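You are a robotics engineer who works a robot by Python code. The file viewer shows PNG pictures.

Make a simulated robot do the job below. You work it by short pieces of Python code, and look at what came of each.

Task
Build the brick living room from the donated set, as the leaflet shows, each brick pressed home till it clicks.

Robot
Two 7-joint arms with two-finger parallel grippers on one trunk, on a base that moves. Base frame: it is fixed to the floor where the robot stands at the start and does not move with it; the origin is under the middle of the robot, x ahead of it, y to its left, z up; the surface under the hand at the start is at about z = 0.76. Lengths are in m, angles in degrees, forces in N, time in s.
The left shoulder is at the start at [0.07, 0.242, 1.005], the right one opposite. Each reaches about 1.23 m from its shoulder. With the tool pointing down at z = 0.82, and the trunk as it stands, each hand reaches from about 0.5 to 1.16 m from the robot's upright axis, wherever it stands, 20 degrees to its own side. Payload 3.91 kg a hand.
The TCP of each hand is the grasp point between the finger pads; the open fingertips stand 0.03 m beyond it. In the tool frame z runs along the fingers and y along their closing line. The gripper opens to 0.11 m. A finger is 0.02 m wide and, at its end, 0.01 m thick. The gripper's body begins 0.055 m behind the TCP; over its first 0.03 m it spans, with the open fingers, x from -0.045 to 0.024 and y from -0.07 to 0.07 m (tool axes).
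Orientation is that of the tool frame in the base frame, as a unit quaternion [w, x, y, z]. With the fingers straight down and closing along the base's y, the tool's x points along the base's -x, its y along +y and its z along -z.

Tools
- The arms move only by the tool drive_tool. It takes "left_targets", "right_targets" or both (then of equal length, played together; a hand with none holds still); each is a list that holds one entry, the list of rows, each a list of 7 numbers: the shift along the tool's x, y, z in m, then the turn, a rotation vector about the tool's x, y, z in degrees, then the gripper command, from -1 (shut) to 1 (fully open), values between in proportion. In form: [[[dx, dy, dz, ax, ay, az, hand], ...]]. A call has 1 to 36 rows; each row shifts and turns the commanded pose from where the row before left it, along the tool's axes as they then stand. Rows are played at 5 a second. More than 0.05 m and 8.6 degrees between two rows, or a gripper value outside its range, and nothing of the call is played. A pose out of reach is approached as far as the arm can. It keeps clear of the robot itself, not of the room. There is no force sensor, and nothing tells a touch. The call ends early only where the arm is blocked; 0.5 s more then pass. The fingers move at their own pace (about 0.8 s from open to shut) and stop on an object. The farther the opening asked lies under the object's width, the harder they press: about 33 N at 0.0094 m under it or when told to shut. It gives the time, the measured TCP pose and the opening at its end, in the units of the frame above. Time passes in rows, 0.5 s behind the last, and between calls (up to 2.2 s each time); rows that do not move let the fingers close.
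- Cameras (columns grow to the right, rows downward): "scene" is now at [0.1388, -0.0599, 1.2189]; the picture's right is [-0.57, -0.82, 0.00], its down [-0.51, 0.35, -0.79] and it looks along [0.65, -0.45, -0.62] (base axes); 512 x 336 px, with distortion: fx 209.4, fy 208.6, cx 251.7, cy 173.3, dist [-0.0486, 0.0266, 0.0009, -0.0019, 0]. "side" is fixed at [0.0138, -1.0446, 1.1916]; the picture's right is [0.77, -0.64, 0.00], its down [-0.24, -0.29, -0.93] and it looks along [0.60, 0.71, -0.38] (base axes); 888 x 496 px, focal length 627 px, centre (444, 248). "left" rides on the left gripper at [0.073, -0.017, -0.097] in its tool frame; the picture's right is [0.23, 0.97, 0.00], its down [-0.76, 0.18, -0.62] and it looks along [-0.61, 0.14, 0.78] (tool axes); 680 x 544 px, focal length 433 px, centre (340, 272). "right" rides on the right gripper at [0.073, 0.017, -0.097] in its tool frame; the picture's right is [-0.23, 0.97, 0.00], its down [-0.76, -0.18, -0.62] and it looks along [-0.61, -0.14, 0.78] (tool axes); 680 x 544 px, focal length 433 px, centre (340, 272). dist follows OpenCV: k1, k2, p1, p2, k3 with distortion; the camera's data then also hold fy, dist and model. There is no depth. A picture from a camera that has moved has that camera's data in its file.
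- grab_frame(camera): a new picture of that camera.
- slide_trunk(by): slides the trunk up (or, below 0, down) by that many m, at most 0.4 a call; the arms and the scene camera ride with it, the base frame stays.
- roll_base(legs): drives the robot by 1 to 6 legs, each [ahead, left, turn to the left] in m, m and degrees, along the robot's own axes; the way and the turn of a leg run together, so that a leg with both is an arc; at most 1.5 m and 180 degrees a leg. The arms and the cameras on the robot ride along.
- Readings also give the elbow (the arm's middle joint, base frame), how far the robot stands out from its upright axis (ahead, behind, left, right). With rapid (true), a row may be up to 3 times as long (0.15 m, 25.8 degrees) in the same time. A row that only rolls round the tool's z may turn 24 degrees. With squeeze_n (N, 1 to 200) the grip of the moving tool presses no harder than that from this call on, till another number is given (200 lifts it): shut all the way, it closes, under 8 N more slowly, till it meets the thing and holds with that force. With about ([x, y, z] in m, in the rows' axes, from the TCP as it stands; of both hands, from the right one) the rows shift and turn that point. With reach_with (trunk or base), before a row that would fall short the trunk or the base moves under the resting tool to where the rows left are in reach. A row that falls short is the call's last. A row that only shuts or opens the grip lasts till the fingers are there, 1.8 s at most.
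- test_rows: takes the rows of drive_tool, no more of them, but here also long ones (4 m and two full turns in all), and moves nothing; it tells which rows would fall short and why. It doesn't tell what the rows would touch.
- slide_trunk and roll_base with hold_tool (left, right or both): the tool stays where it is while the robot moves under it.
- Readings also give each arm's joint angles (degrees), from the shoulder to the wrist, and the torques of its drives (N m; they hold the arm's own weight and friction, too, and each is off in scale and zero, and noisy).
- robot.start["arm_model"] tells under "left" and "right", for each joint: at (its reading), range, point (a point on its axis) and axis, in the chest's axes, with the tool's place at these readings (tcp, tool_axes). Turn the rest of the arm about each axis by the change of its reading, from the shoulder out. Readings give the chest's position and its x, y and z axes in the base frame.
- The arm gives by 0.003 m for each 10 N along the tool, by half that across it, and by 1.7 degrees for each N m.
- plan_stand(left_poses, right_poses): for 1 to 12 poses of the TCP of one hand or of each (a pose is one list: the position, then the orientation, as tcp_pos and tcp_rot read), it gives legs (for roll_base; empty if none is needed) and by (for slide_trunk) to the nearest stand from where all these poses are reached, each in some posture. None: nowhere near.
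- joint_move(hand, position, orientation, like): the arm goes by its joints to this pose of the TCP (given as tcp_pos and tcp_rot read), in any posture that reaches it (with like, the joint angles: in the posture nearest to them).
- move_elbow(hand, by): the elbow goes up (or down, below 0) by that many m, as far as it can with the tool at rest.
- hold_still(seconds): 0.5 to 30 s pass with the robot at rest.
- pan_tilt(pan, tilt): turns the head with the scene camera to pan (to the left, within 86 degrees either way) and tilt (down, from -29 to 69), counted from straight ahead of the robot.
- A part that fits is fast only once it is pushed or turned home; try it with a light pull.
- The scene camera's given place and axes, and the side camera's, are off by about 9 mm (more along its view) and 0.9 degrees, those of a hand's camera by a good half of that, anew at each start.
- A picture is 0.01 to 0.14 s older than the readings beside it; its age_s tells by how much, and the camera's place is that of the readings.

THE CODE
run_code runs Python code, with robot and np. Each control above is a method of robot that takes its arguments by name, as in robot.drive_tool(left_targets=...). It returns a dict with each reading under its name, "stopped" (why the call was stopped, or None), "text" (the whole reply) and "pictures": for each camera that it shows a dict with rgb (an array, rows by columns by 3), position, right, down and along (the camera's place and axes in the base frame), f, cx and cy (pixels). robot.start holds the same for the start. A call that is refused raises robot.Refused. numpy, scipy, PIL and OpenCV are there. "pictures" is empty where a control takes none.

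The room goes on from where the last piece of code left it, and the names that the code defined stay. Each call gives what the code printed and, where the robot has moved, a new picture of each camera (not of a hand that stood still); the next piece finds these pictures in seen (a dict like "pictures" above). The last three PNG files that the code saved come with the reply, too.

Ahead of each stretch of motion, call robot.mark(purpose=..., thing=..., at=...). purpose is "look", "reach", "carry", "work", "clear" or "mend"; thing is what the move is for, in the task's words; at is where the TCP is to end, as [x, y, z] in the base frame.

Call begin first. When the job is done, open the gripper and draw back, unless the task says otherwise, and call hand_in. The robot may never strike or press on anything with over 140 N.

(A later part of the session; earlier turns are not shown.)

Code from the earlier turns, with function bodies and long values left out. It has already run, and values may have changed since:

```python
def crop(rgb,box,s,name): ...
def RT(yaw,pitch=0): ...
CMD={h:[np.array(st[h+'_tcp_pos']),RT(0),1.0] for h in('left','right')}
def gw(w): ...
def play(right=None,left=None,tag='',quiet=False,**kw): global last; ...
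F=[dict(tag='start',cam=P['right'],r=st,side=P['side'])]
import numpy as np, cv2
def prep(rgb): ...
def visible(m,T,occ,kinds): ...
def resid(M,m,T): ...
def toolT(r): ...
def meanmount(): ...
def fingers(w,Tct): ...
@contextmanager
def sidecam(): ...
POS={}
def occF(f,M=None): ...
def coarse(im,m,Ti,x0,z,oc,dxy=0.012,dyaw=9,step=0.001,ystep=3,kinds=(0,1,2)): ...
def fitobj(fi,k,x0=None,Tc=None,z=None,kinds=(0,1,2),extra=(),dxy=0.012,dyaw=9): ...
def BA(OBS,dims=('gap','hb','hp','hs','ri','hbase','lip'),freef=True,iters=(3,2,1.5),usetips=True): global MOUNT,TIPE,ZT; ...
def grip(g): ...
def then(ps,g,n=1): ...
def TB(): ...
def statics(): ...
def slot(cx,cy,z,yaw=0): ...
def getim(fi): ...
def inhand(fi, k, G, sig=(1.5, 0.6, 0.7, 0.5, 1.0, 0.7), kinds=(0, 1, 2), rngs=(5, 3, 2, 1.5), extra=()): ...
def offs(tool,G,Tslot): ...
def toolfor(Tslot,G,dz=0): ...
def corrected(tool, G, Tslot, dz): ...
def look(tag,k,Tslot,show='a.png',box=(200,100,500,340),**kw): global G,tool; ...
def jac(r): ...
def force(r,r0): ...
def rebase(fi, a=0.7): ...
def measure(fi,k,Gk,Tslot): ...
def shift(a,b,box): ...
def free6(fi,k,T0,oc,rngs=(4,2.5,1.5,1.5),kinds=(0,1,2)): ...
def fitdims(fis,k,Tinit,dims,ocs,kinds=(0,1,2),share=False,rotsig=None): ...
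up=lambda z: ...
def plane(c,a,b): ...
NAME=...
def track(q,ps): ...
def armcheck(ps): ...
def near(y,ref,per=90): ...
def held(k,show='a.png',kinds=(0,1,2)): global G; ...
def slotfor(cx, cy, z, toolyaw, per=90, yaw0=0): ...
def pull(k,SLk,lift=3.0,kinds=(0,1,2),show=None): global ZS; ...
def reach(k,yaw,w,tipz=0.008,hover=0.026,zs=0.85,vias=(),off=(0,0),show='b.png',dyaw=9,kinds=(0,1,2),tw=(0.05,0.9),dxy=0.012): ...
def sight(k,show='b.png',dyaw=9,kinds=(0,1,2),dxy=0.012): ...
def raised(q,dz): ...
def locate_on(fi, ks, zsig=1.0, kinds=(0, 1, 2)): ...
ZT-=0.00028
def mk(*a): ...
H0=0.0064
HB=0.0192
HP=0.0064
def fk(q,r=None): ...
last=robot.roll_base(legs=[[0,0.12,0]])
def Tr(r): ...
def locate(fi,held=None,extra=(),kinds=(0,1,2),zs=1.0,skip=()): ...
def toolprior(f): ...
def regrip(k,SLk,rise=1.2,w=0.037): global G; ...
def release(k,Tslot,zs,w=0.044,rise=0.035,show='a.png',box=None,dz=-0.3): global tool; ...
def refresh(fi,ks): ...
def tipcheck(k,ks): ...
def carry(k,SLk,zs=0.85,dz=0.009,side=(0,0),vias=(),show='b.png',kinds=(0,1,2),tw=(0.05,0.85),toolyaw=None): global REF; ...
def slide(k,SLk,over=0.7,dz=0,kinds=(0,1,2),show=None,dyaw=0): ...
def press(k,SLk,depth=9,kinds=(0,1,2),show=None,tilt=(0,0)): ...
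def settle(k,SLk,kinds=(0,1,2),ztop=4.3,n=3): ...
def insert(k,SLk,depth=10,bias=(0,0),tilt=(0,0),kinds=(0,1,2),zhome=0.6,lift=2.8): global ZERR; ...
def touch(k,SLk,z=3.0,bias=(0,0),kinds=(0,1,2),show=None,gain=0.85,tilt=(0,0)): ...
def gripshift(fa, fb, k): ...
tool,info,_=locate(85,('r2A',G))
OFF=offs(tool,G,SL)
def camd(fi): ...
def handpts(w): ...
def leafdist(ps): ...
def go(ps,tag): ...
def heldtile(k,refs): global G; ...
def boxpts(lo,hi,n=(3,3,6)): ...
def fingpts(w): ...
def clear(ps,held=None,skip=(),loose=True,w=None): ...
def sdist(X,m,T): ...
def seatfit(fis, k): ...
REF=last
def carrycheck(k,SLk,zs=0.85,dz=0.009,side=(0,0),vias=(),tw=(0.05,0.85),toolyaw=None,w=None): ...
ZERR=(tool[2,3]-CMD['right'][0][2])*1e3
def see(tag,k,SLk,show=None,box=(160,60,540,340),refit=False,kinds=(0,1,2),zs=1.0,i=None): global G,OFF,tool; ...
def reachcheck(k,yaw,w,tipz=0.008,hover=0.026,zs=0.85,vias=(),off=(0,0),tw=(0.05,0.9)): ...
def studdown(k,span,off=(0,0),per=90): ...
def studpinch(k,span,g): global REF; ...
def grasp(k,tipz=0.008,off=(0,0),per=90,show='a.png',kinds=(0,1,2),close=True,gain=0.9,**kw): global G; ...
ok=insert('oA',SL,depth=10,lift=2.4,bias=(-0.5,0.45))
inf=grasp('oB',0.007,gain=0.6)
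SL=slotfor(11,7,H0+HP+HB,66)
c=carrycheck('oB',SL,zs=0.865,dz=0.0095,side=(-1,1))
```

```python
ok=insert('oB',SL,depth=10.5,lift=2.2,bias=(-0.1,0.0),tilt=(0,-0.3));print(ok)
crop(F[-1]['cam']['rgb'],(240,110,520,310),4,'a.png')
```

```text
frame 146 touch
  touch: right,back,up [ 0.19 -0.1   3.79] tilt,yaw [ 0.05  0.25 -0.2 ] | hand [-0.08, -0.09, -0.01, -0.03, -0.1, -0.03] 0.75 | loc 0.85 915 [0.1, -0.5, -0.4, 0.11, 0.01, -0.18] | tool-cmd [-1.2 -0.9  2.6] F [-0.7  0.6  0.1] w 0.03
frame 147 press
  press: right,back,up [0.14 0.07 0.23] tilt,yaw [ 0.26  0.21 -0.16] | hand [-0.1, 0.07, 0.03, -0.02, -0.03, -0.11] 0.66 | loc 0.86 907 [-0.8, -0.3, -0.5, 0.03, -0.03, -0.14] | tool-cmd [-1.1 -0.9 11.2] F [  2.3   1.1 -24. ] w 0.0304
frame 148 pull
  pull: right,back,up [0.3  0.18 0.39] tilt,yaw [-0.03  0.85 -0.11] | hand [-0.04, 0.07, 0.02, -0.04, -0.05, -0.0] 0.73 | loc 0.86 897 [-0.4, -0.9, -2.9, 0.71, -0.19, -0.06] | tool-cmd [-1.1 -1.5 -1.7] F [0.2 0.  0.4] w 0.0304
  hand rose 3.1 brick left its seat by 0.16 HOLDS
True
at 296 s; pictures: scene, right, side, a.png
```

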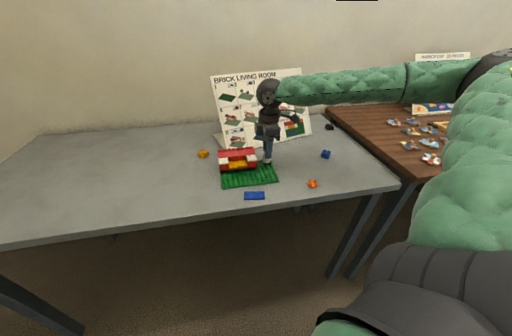

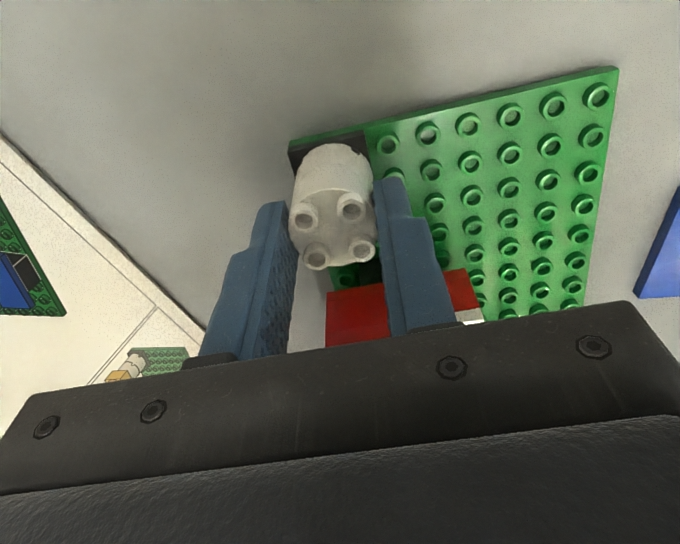

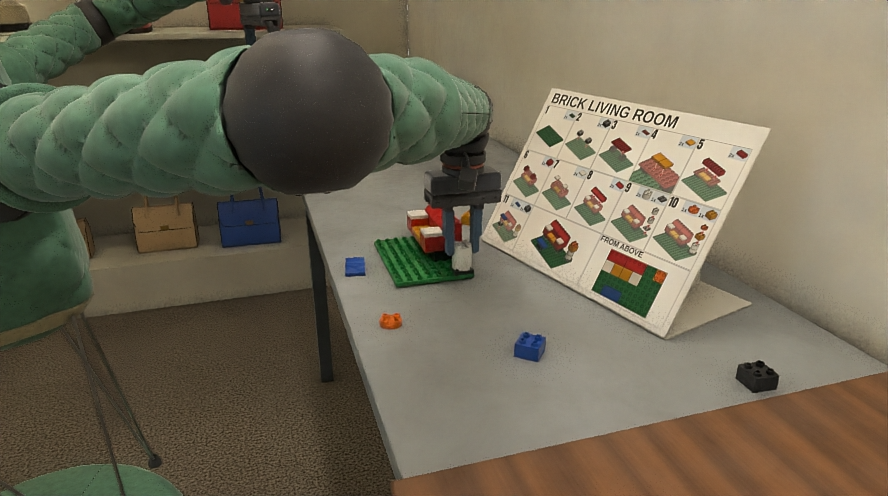

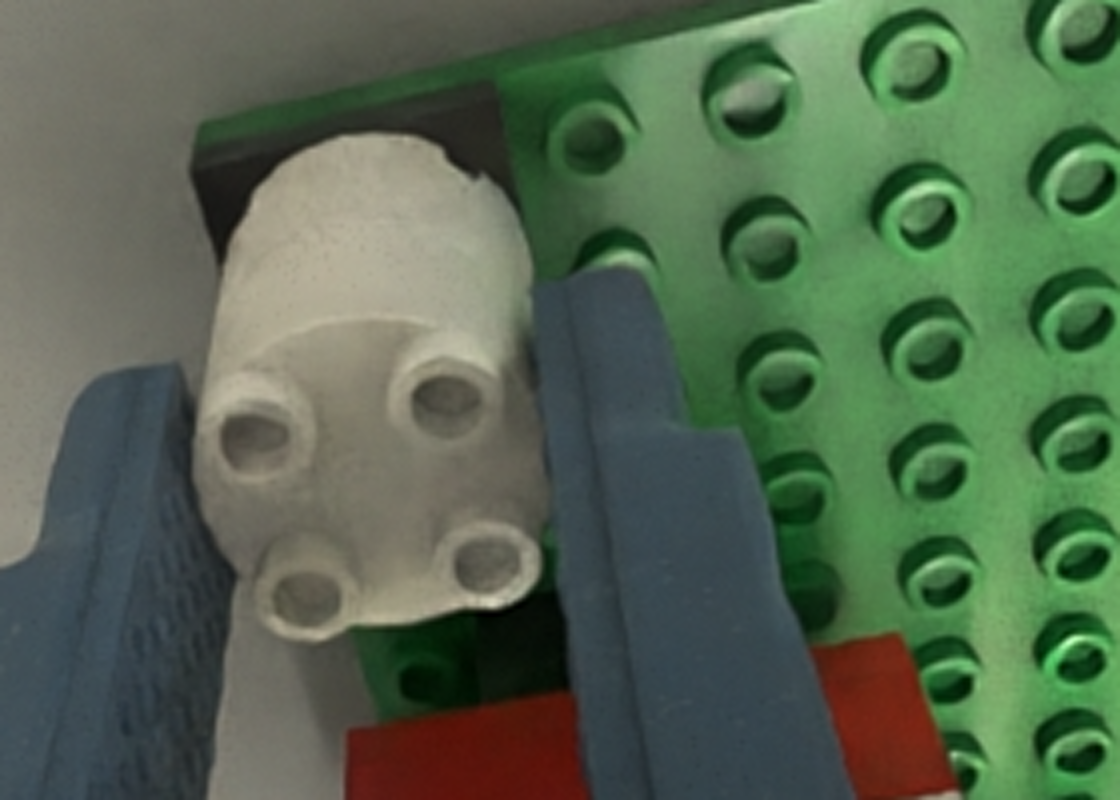

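```python
release('oB',SL,ZS,w=0.042,rise=0.03,box=(200,20,660,360))
c=reachcheck('yb',22.4,0.046,tipz=0.008,hover=0.028,zs=0.89)
c=reachcheck('yb',22.4,0.046,tipz=0.008,hover=0.028,zs=0.89,vias=[(0.72,-0.215,0.89)])
x=POS['yb'];print(leafdist([(np.array([*x[:2],ZT+0.038]),RT(22.4),gw(0.046))]))
```

```text
frame 149 released oB
  loc {'med': 0.24, 'inl': 0.83, 'n': 1366, 'dpri': [-0.3, -0.8, 0.1, 0.12, 0.12, -0.1]}
  base [   0.6159   -0.2621 -113.6637]
  placed oB off its seat [-0.37 -0.09  0.12  0.06] {'med': 0.34, 'inl': 0.72, 'n': 122}
10 [(18.1, 'oB'), (28.1, 'oB'), (24.5, 'sR'), (25.8, 'sR'), (25.9, 'sL'), (29.3, 'sL'), (44.5, 'sL'), (46.8, 'yb'), (23.2, 'yb'), (16.2, 'yb')] every row is in reach 0.215 [0.098 0.097 0.079 0.057 0.035 0.023 0.029 0.026 0.02  0.018]
10 [(18.1, 'oB'), (27.8, 'sR'), (27.6, 'sR'), (25.9, 'sL'), (25.8, 'sL'), (25.9, 'sL'), (40.6, 'sL'), (47.8, 'yb'), (23.4, 'yb'), (16.2, 'yb')] every row is in reach 0.215 [0.098 0.099 0.087 0.072 0.057 0.047 0.039 0.026 0.02  0.018]
[0.0119]
at 299 s; pictures: scene, right, side, a.png
```

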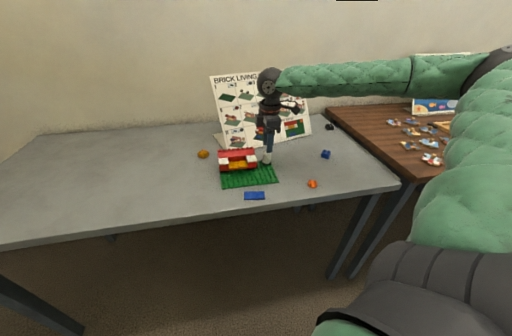

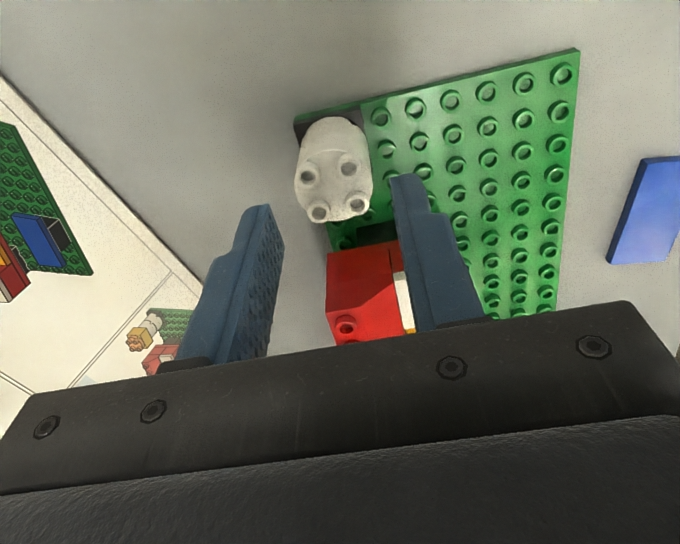

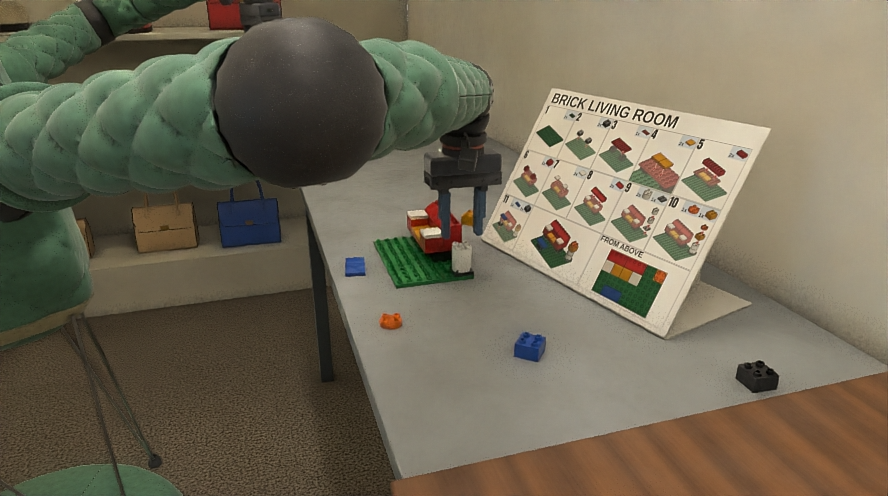

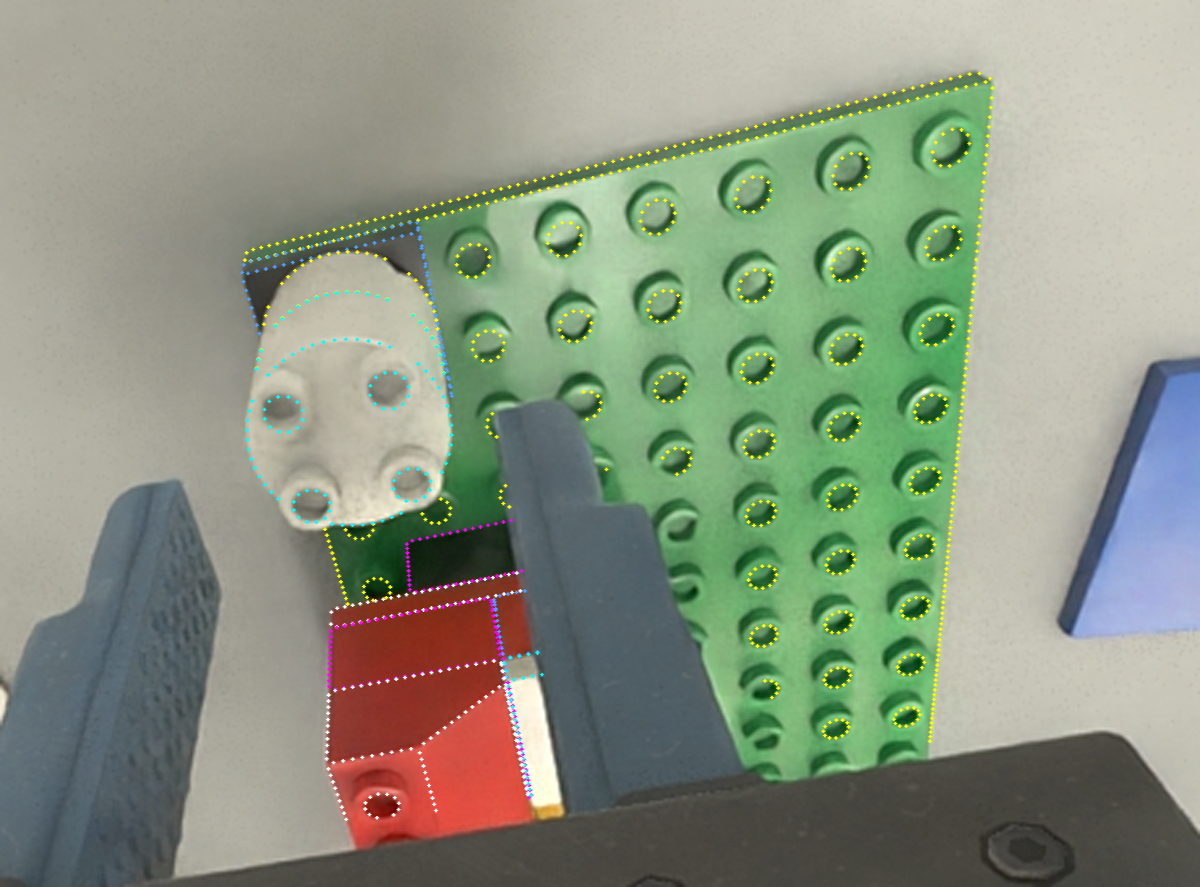

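```python
x=POS['yb'];print(leafdist([(np.array([*x[:2],ZT+0.038]),RT(-67.6),gw(0.046))]))
c=reachcheck('yb',-67.6,0.046,tipz=0.008,hover=0.028,zs=0.89,vias=[(0.715,-0.21,0.89)],tw=(0.0,0.9))
```

```text
[0.0346]
22 [(16.3, 'oB'), (18.8, 'oB'), (24.1, 'oB'), (25.2, 'sR'), (25.5, 'sR'), (25.7, 'sR'), (25.9, 'sR'), (25.8, 'sL'), (25.8, 'sL'), (25.9, 'sL'), (25.9, 'sL'), (26.1, 'sL'), (27.5, 'sL'), (31.1, 'sL'), (37.8, 'sL'), (46.7, 'sL'), (55.4, 'sL'), (42.3, 'yb'), (30.4, 'yb'), (22.2, 'yb'), (17.6, 'yb'), (16.2, 'yb')] every row is in reach 0.215 [0.096 0.097 0.1   0.101 0.1   0.097 0.094 0.091 0.089 0.087 0.084 0.077 0.071 0.064 0.058 0.054 0.052 0.048 0.046 0.043 0.042 0.041]
at 299 s; pictures: scene, side
```

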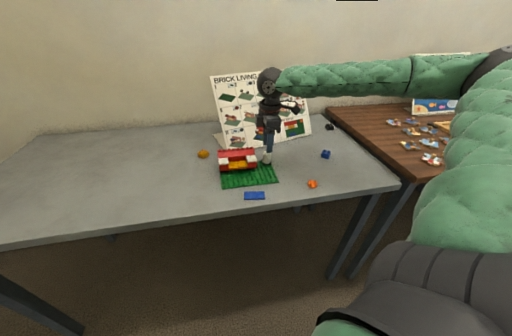

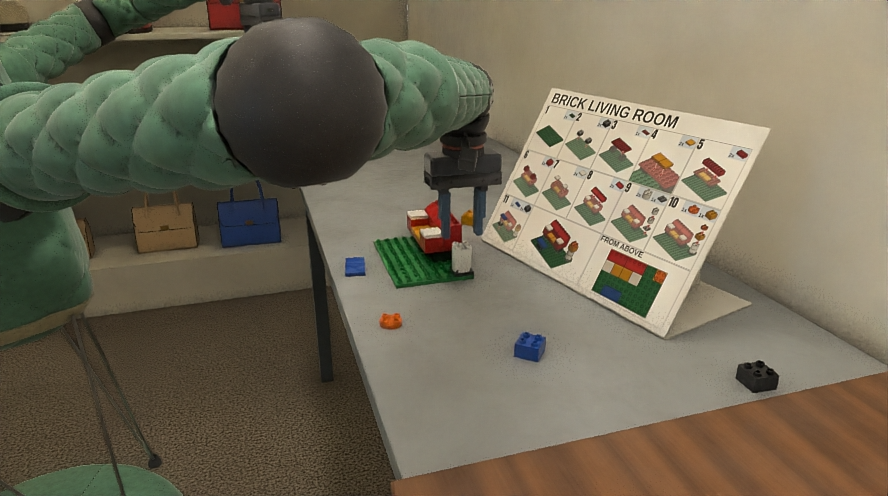

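```python
reach('yb',-67.6,0.046,tipz=0.008,hover=0.028,zs=0.89,vias=[(0.715,-0.21,0.89)],tw=(0.0,0.9))
locate_on(len(F)-1,['yb']);print(POS['yb'])
```

```text
[138] hover yb right t=304.5 pos [0.808, -0.183, 0.8267] err mm [-1.3 -1.   1.5] rot err [ 0.16  0.03 -0.07] w 0.0464 stopped None
   elbow [0.433, -0.4572, 1.2343] pred [ 0.44 -0.45  1.23] q [-54.3, 140.0, 40.1, 99.2, 114.9, -62.9, 108.9] leaflet 0.041
frame 150 hover yb
   yb [ 0.8088 -0.1819 21.9979] moved [-0.4  0.1 -0.4] {'med': 0.3, 'inl': 0.92, 'n': 195}
  height check [ 0.82  0.62 -0.48] {'med': 0.19, 'inl': 0.94, 'n': 195} fingertips above table 37.48
[ 0.8089 -0.1822 22.0499]
at 305 s; pictures: scene, right, side, b.png
```

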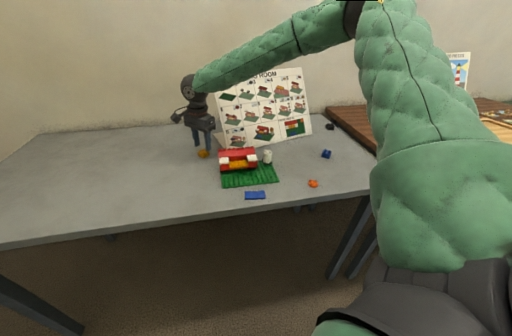

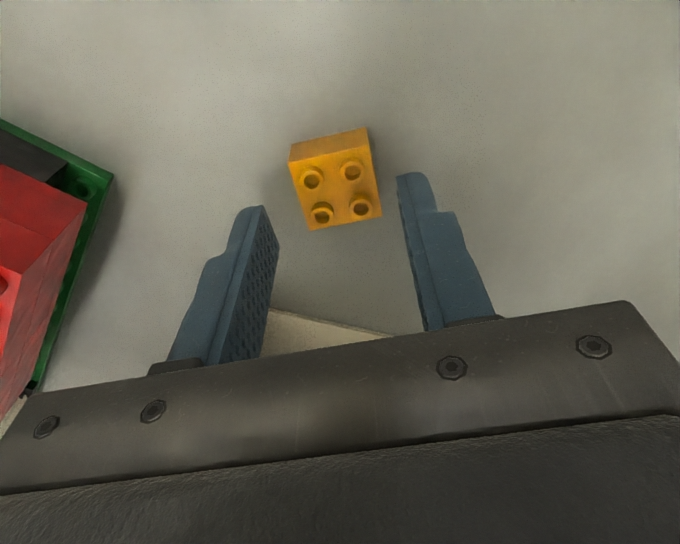

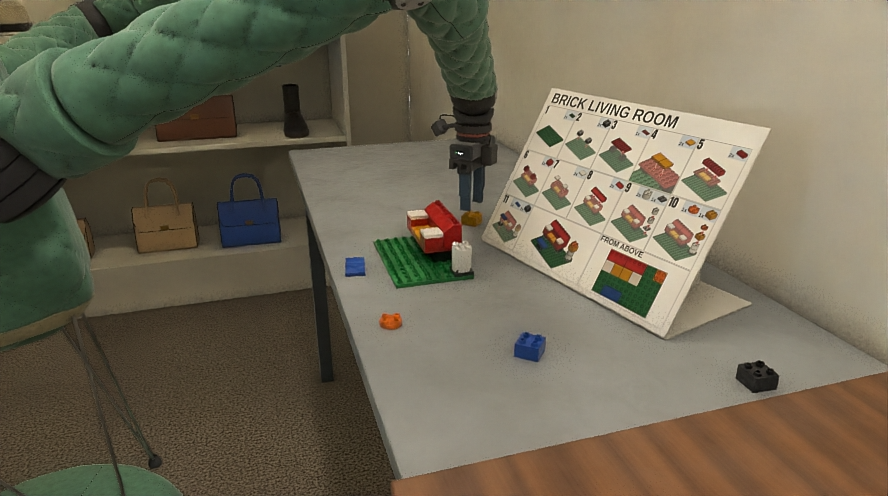

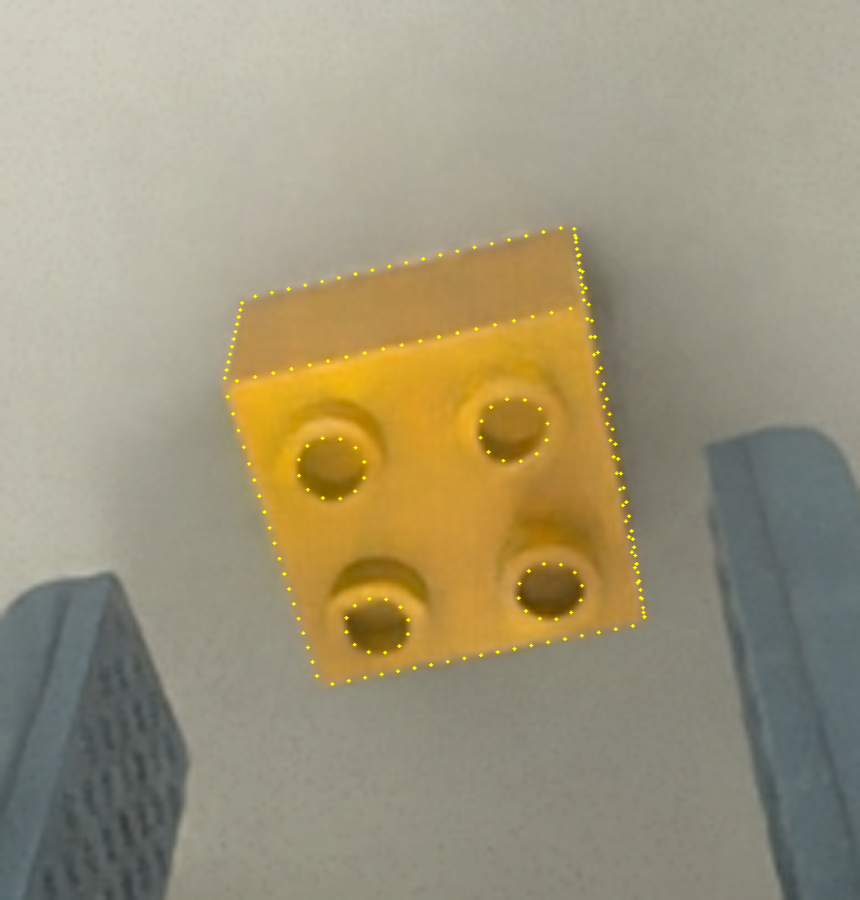

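```python
inf=grasp('yb',0.0075,gain=0.9)
SL=slotfor(11,7,H0+HP+2*HB,-24)
kw=dict(zs=0.90,dz=0.0095,side=(0,0.8),vias=[(0.72,-0.225,0.90)])
c=carrycheck('yb',SL,**kw)
assert min(c)[0]>4 and inf['inl']>0.6 and abs(last['right_gripper_width']-0.0305)<0.003
carry('yb',SL,**kw)
```

```text
[139] grasp yb right t=306.7 pos [0.8084, -0.1831, 0.7966] err mm [-1.5 -1.6  0.8] rot err [ 0.22  0.13 -0.19] w 0.0302 stopped None
frame 151 grasp yb
  on table [ 0.8082 -0.1815 22.416 ] [ 1.25  0.23 37.34] {'med': 0.41, 'inl': 0.8, 'n': 156}
  inhand [ 0.74  0.1  38.19] rot 90.38 {'med': 0.2, 'inl': 0.83, 'n': 157, 'd': [-0.51, -0.13, 0.85, -0.05, 0.04, 0.14]}
16 [ 0.6291 -0.3554  0.8581] -24.0 [(35.9, 'sL'), (43.2, 'sL'), (63.5, 'sL'), (65.6, 'sL'), (41.2, 'sL'), (28.5, 'sL'), (27.8, 'sL'), (27.8, 'sL'), (27.8, 'sR'), (26.1, 'sR'), (19.0, 'oB'), (12.2, 'oB'), (9.7, 'oB'), (7.7, 'oB'), (6.2, 'oB'), (5.2, 'oB')]
[140] carry yb right t=310.8 pos [0.6291, -0.3566, 0.8584] err mm [-0.  -1.2  0.3] rot err [-0.09  0.14  0.03] w 0.0302 stopped None
   elbow [0.2129, -0.6314, 1.1416] pred [ 0.22 -0.62  1.14] q [-37.5, 109.1, 34.6, 118.2, 101.0, -78.9, 62.2] leaflet 0.036
frame 152 over slot
  over slot: right,back,up [2.98 0.41 9.4 ] tilt,yaw [0.29 0.14 0.03] | hand [-0.14, -0.03, 0.18, -0.03, 0.01, -0.06] 0.9 | loc 0.8 1186 [-1.1, -1.4, -0.1, 0.0, -0.28, 0.01] | tool-cmd [-1.7 -2.6 -0.1] F [0. 0. 0.] w 0.0302
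at 311 s; pictures: scene, right, side, a.png, b.png
```

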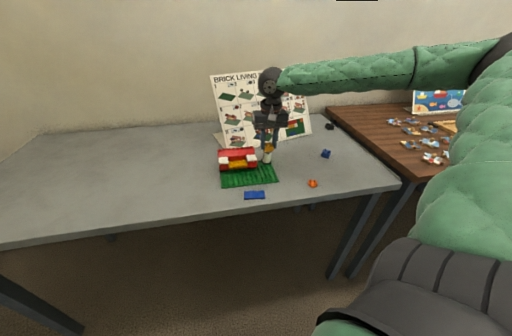

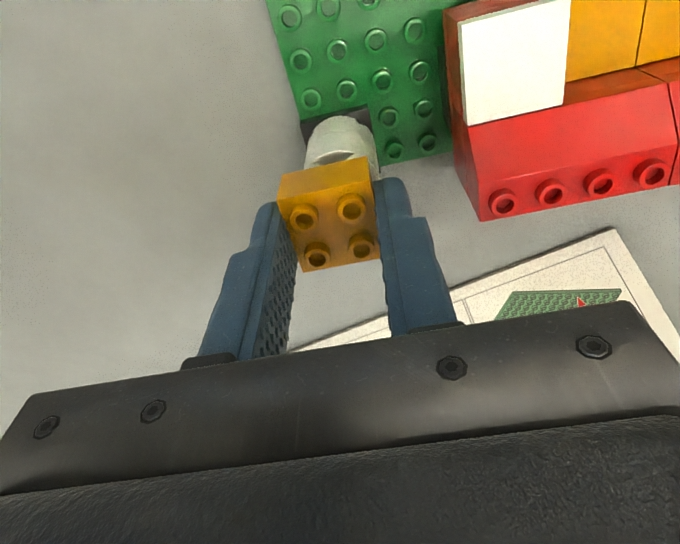

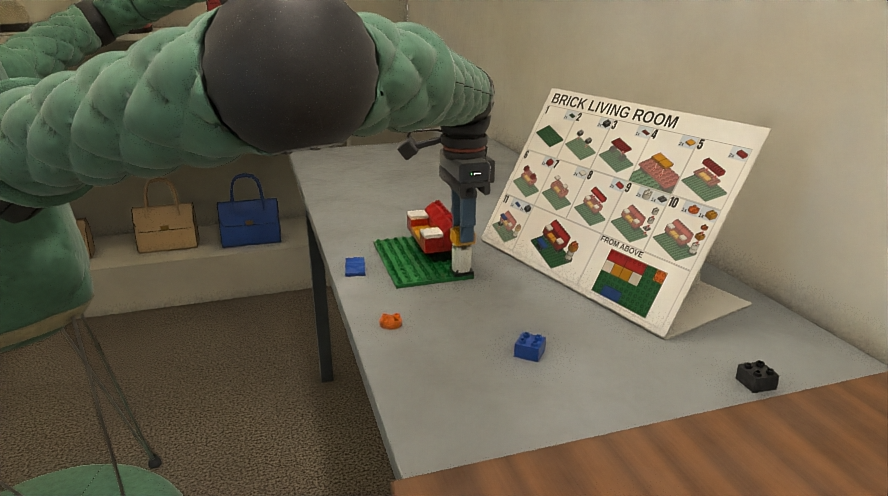

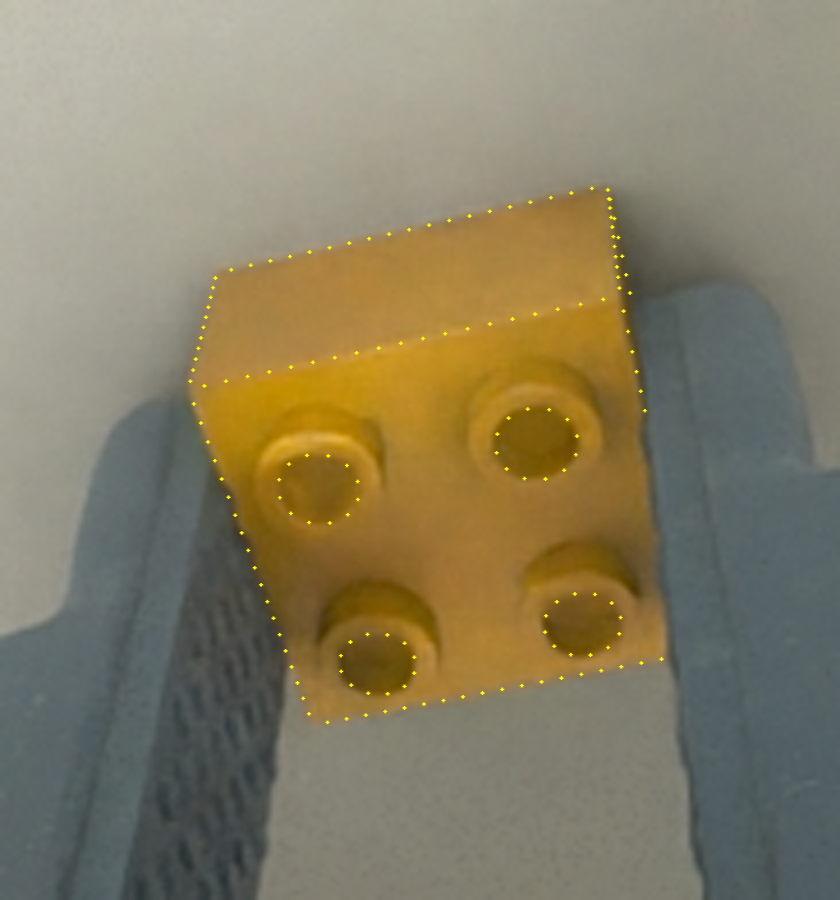

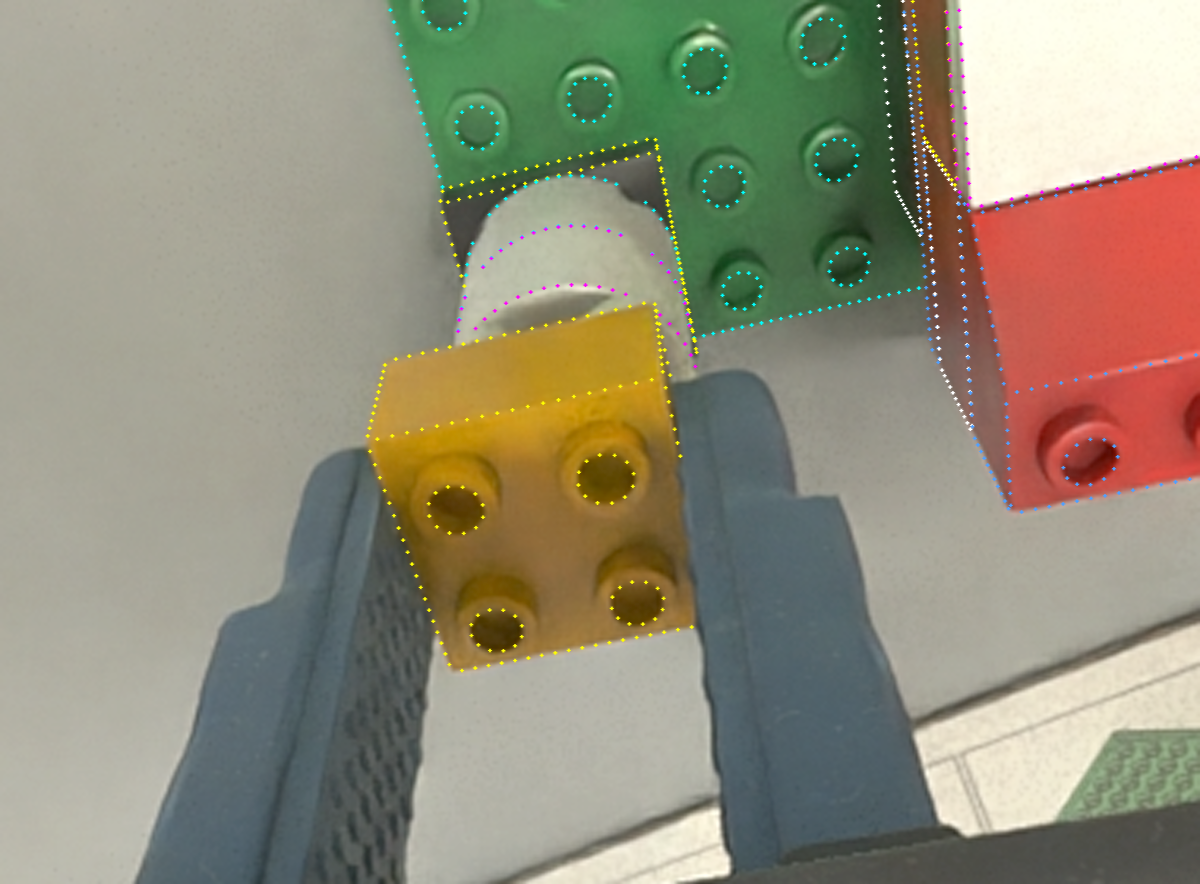

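```python
ok=insert('yb',SL,depth=10,lift=2.2,bias=(-0.5,0.0));print(ok)
crop(F[-1]['cam']['rgb'],(240,90,520,290),4,'a.png')
```

```text
frame 153 touch
  touch: right,back,up [-0.54 -0.02  4.09] tilt,yaw [0.25 0.12 0.03] | hand [-0.13, -0.0, 0.16, -0.09, 0.01, -0.01] 0.89 | loc 0.79 1220 [-0.2, -1.1, -0.1, 0.0, -0.25, 0.02] | tool-cmd [-1.3 -1.9  1. ] F [-0.1  0.8  1.3] w 0.0302
frame 154 slide
  slide: right,back,up [ 0.58 -0.12  4.09] tilt,yaw [0.29 0.14 0.02] | hand [-0.19, -0.05, 0.19, -0.04, -0.1, -0.07] 0.92 | loc 0.76 1203 [-0.6, -0.9, -0.7, 0.02, -0.25, -0.01] | tool-cmd [-1.4 -1.8  1.1] F [1.1 0.5 1. ] w 0.0302
frame 155 slide
  slide: right,back,up [-0.4   0.42  4.06] tilt,yaw [0.27 0.13 0.03] | hand [-0.12, -0.01, 0.15, -0.04, 0.01, -0.04] 0.89 | loc 0.77 1211 [-0.1, -1.1, -0.3, 0.0, -0.26, 0.03] | tool-cmd [-1.2 -2.1  1.1] F [0.4 0.3 0.9] w 0.0302
frame 156 slide
  slide: right,back,up [ 0.38 -0.47  4.2 ] tilt,yaw [0.24 0.11 0.02] | hand [-0.18, -0.05, 0.22, -0.01, -0.0, -0.04] 0.89 | loc 0.78 1214 [-0.5, -1.0, -0.3, -0.02, -0.23, 0.0] | tool-cmd [-1.2 -2.   1.2] F [0.3 0.1 0.7] w 0.0302
  NOT SETTLED
False
at 316 s; pictures: scene, right, side, a.png
```

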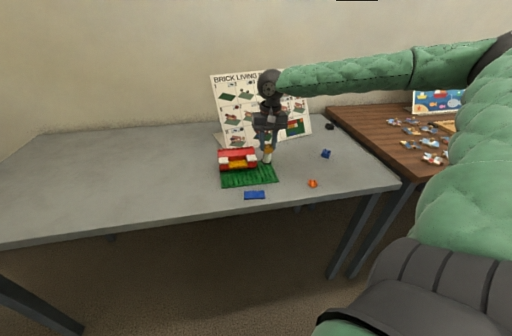

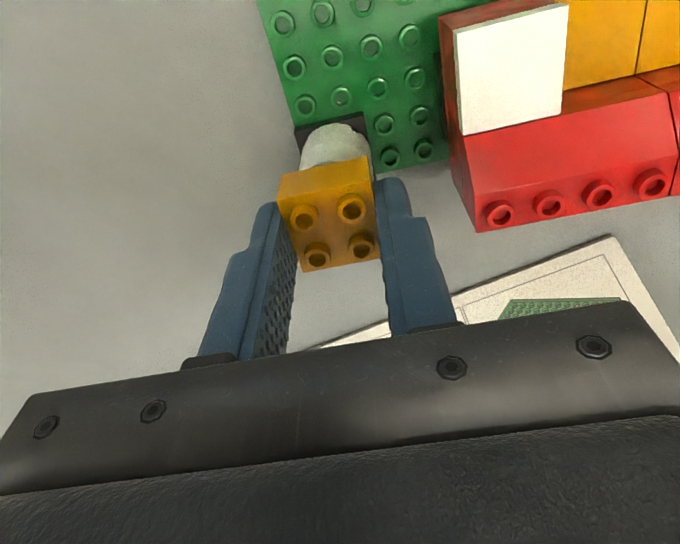

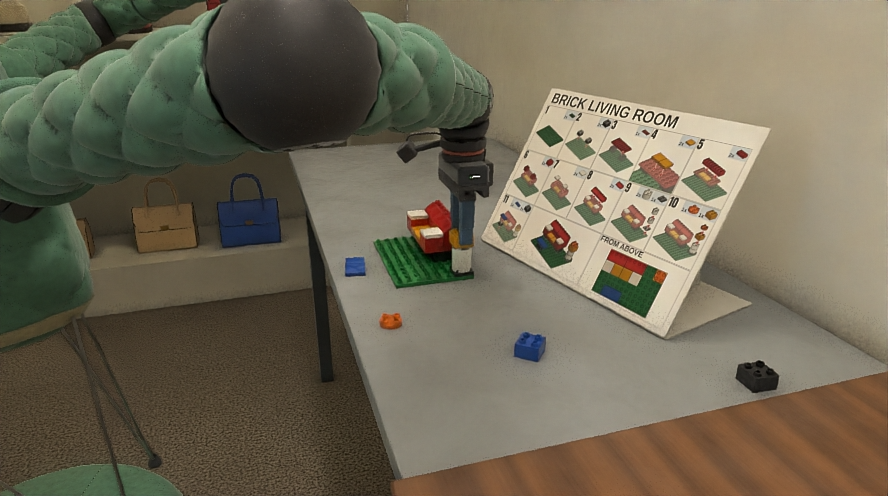

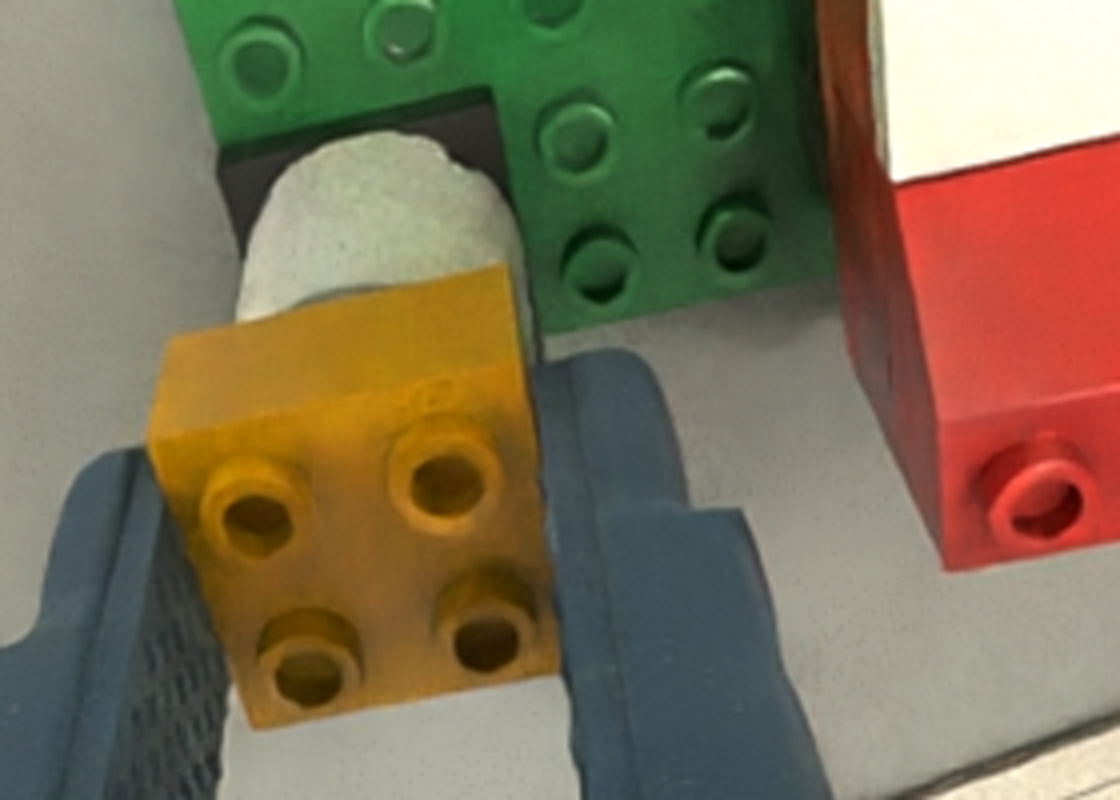

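```python
def centre(k,SLk,dz=-1.6,over=0.05,kinds=(0,1,2)):
    o=OFF[:2];d=-o*(1+over/np.linalg.norm(o));d=(TB()@SLk)[:3,:3]@np.array([*d,0])*1e-3;p0,R,g=CMD['right']
    robot.mark(purpose='work',thing='settle '+NAME[k]+' onto the studs',at=(p0+d+up(dz)).tolist())
    play([(p0+d*a+up(dz*b),R,g) for a,b in((0.6,0),(1,0.15),(1,0.55),(1,1))],tag='centre '+k,quiet=True);return see('centre',k,SLk,kinds=kinds)
def settle(k,SLk,kinds=(0,1,2),ztop=4.3,n=3):
    for j in range(n):
        o=OFF;r=np.linalg.norm(o[:2])
        if r<0.4 or (r<0.62 and o[2]<ztop-0.7):return True
        if o[2]>ztop+1.2:print('  too high: stop');return False
        if force(last,REF)[0][2]>-1.2:centre(k,SLk,kinds=kinds);continue
        load=(tool[2,3]-CMD['right'][0][2])*1e3-ZERR
        slide(k,SLk,over=0.6 if r<1.2 else 0.5,dz=float(np.clip(load-1.2,-0.8,0.6)),kinds=kinds)
    o=OFF;r=np.linalg.norm(o[:2]);return r<0.4 or (r<0.62 and o[2]<ztop-0.7)
o=centre('yb',SL)
if np.linalg.norm(o[:2])<0.45 and o[2]<3.8:
    o=press('yb',SL,10)
    if o[2]<0.7:pull('yb',SL,lift=2.2)
crop(F[-1]['cam']['rgb'],(240,90,520,290),4,'a.png')
```

```text
frame 157 centre
  centre: right,back,up [ 0.21 -0.07  3.31] tilt,yaw [ 0.24  0.14 -0.  ] | hand [-0.15, -0.05, 0.2, 0.01, -0.0, -0.09] 0.91 | loc 0.78 1202 [-0.6, -1.5, 0.2, 0.01, -0.23, -0.02] | tool-cmd [-1.4 -2.2  2. ] F [1.4 0.8 0.2] w 0.0302
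frame 158 press
  press: right,back,up [-0.04 -0.09 -0.28] tilt,yaw [0.3  0.1  0.01] | hand [-0.18, -0.05, 0.19, 0.01, -0.06, -0.08] 0.91 | loc 0.77 1163 [0.3, -1.2, -0.0, 0.05, -0.3, 0.02] | tool-cmd [-1.4 -2.  10.2] F [  3.4   3.3 -23.6] w 0.0302
frame 159 pull
  pull: right,back,up [ 0.32 -0.01 -0.27] tilt,yaw [0.24 0.9  0.02] | hand [-0.15, -0.02, 0.18, -0.02, -0.0, -0.01] 0.89 | loc 0.78 1173 [-0.4, -2.0, -3.5, 0.75, -0.56, 0.01] | tool-cmd [-1.6 -2.8 -1.9] F [0.  0.2 1.1] w 0.0302
  hand rose 3.5 brick left its seat by 0.01 HOLDS
at 319 s; pictures: scene, side, a.png
```

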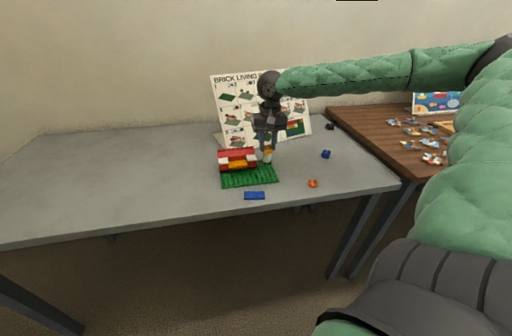

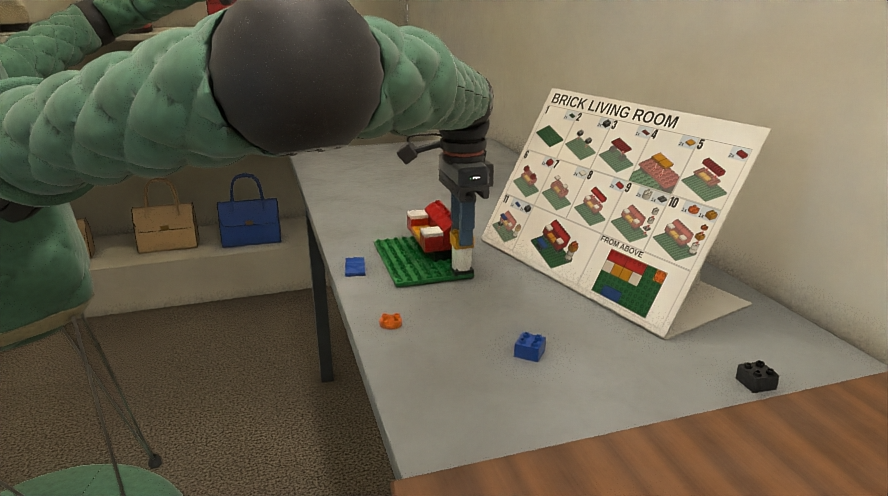

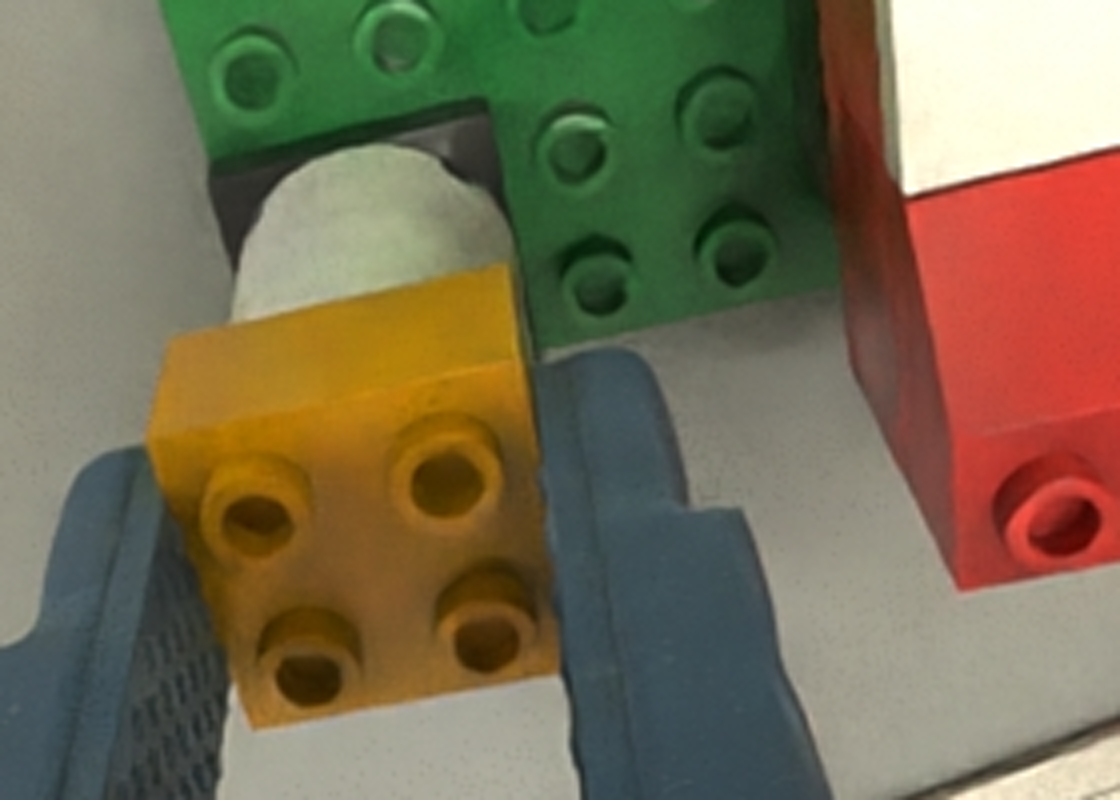

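```python
release('yb',SL,ZS,w=0.041,rise=0.03,box=(200,0,680,340))
c=reachcheck('or',-37.9,0.038,tipz=0.0064,hover=0.024,zs=0.875)
assert min(c)[0]>5
reach('or',-37.9,0.038,tipz=0.0064,hover=0.024,zs=0.875,dyaw=15)
locate_on(len(F)-1,['or']);print(POS['or'])
```

```text
frame 160 released yb
  loc {'med': 0.31, 'inl': 0.77, 'n': 1379, 'dpri': [-0.6, -0.5, -1.0, 0.04, -0.08, 0.05]}
  base [   0.6167   -0.2614 -113.7085]
  placed yb off its seat [-0.18  0.01 -0.21 -0.14] {'med': 0.25, 'inl': 0.85, 'n': 195}
7 [(13.8, 'yb'), (13.5, 'yb'), (24.9, 'yb'), (58.5, 'yb'), (66.0, 'or'), (32.7, 'or'), (20.6, 'or')] every row is in reach 0.155 [0.129 0.157 0.19  0.225 0.256 0.257 0.253]
[149] hover or right t=323.2 pos [0.4479, -0.4089, 0.8212] err mm [-0.1 -0.9  1.6] rot err [0.15 0.07 0.34] w 0.0384 stopped None
   elbow [0.0247, -0.6531, 0.886] pred [ 0.03 -0.64  0.85] q [-32.7, 74.2, 42.4, 135.1, 86.4, -105.1, 72.4] leaflet 0.129
frame 161 hover or
   or [  0.4477  -0.4081 -38.1209] moved [-0.3 -0.1 -0.2] {'med': 0.25, 'inl': 0.9, 'n': 123}
  height check [ 0.37 -0.08  0.05] {'med': 0.25, 'inl': 0.91, 'n': 123} fingertips above table 33.23
[  0.4478  -0.4082 -38.1108]
at 323 s; pictures: scene, right, side, a.png, b.png
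```

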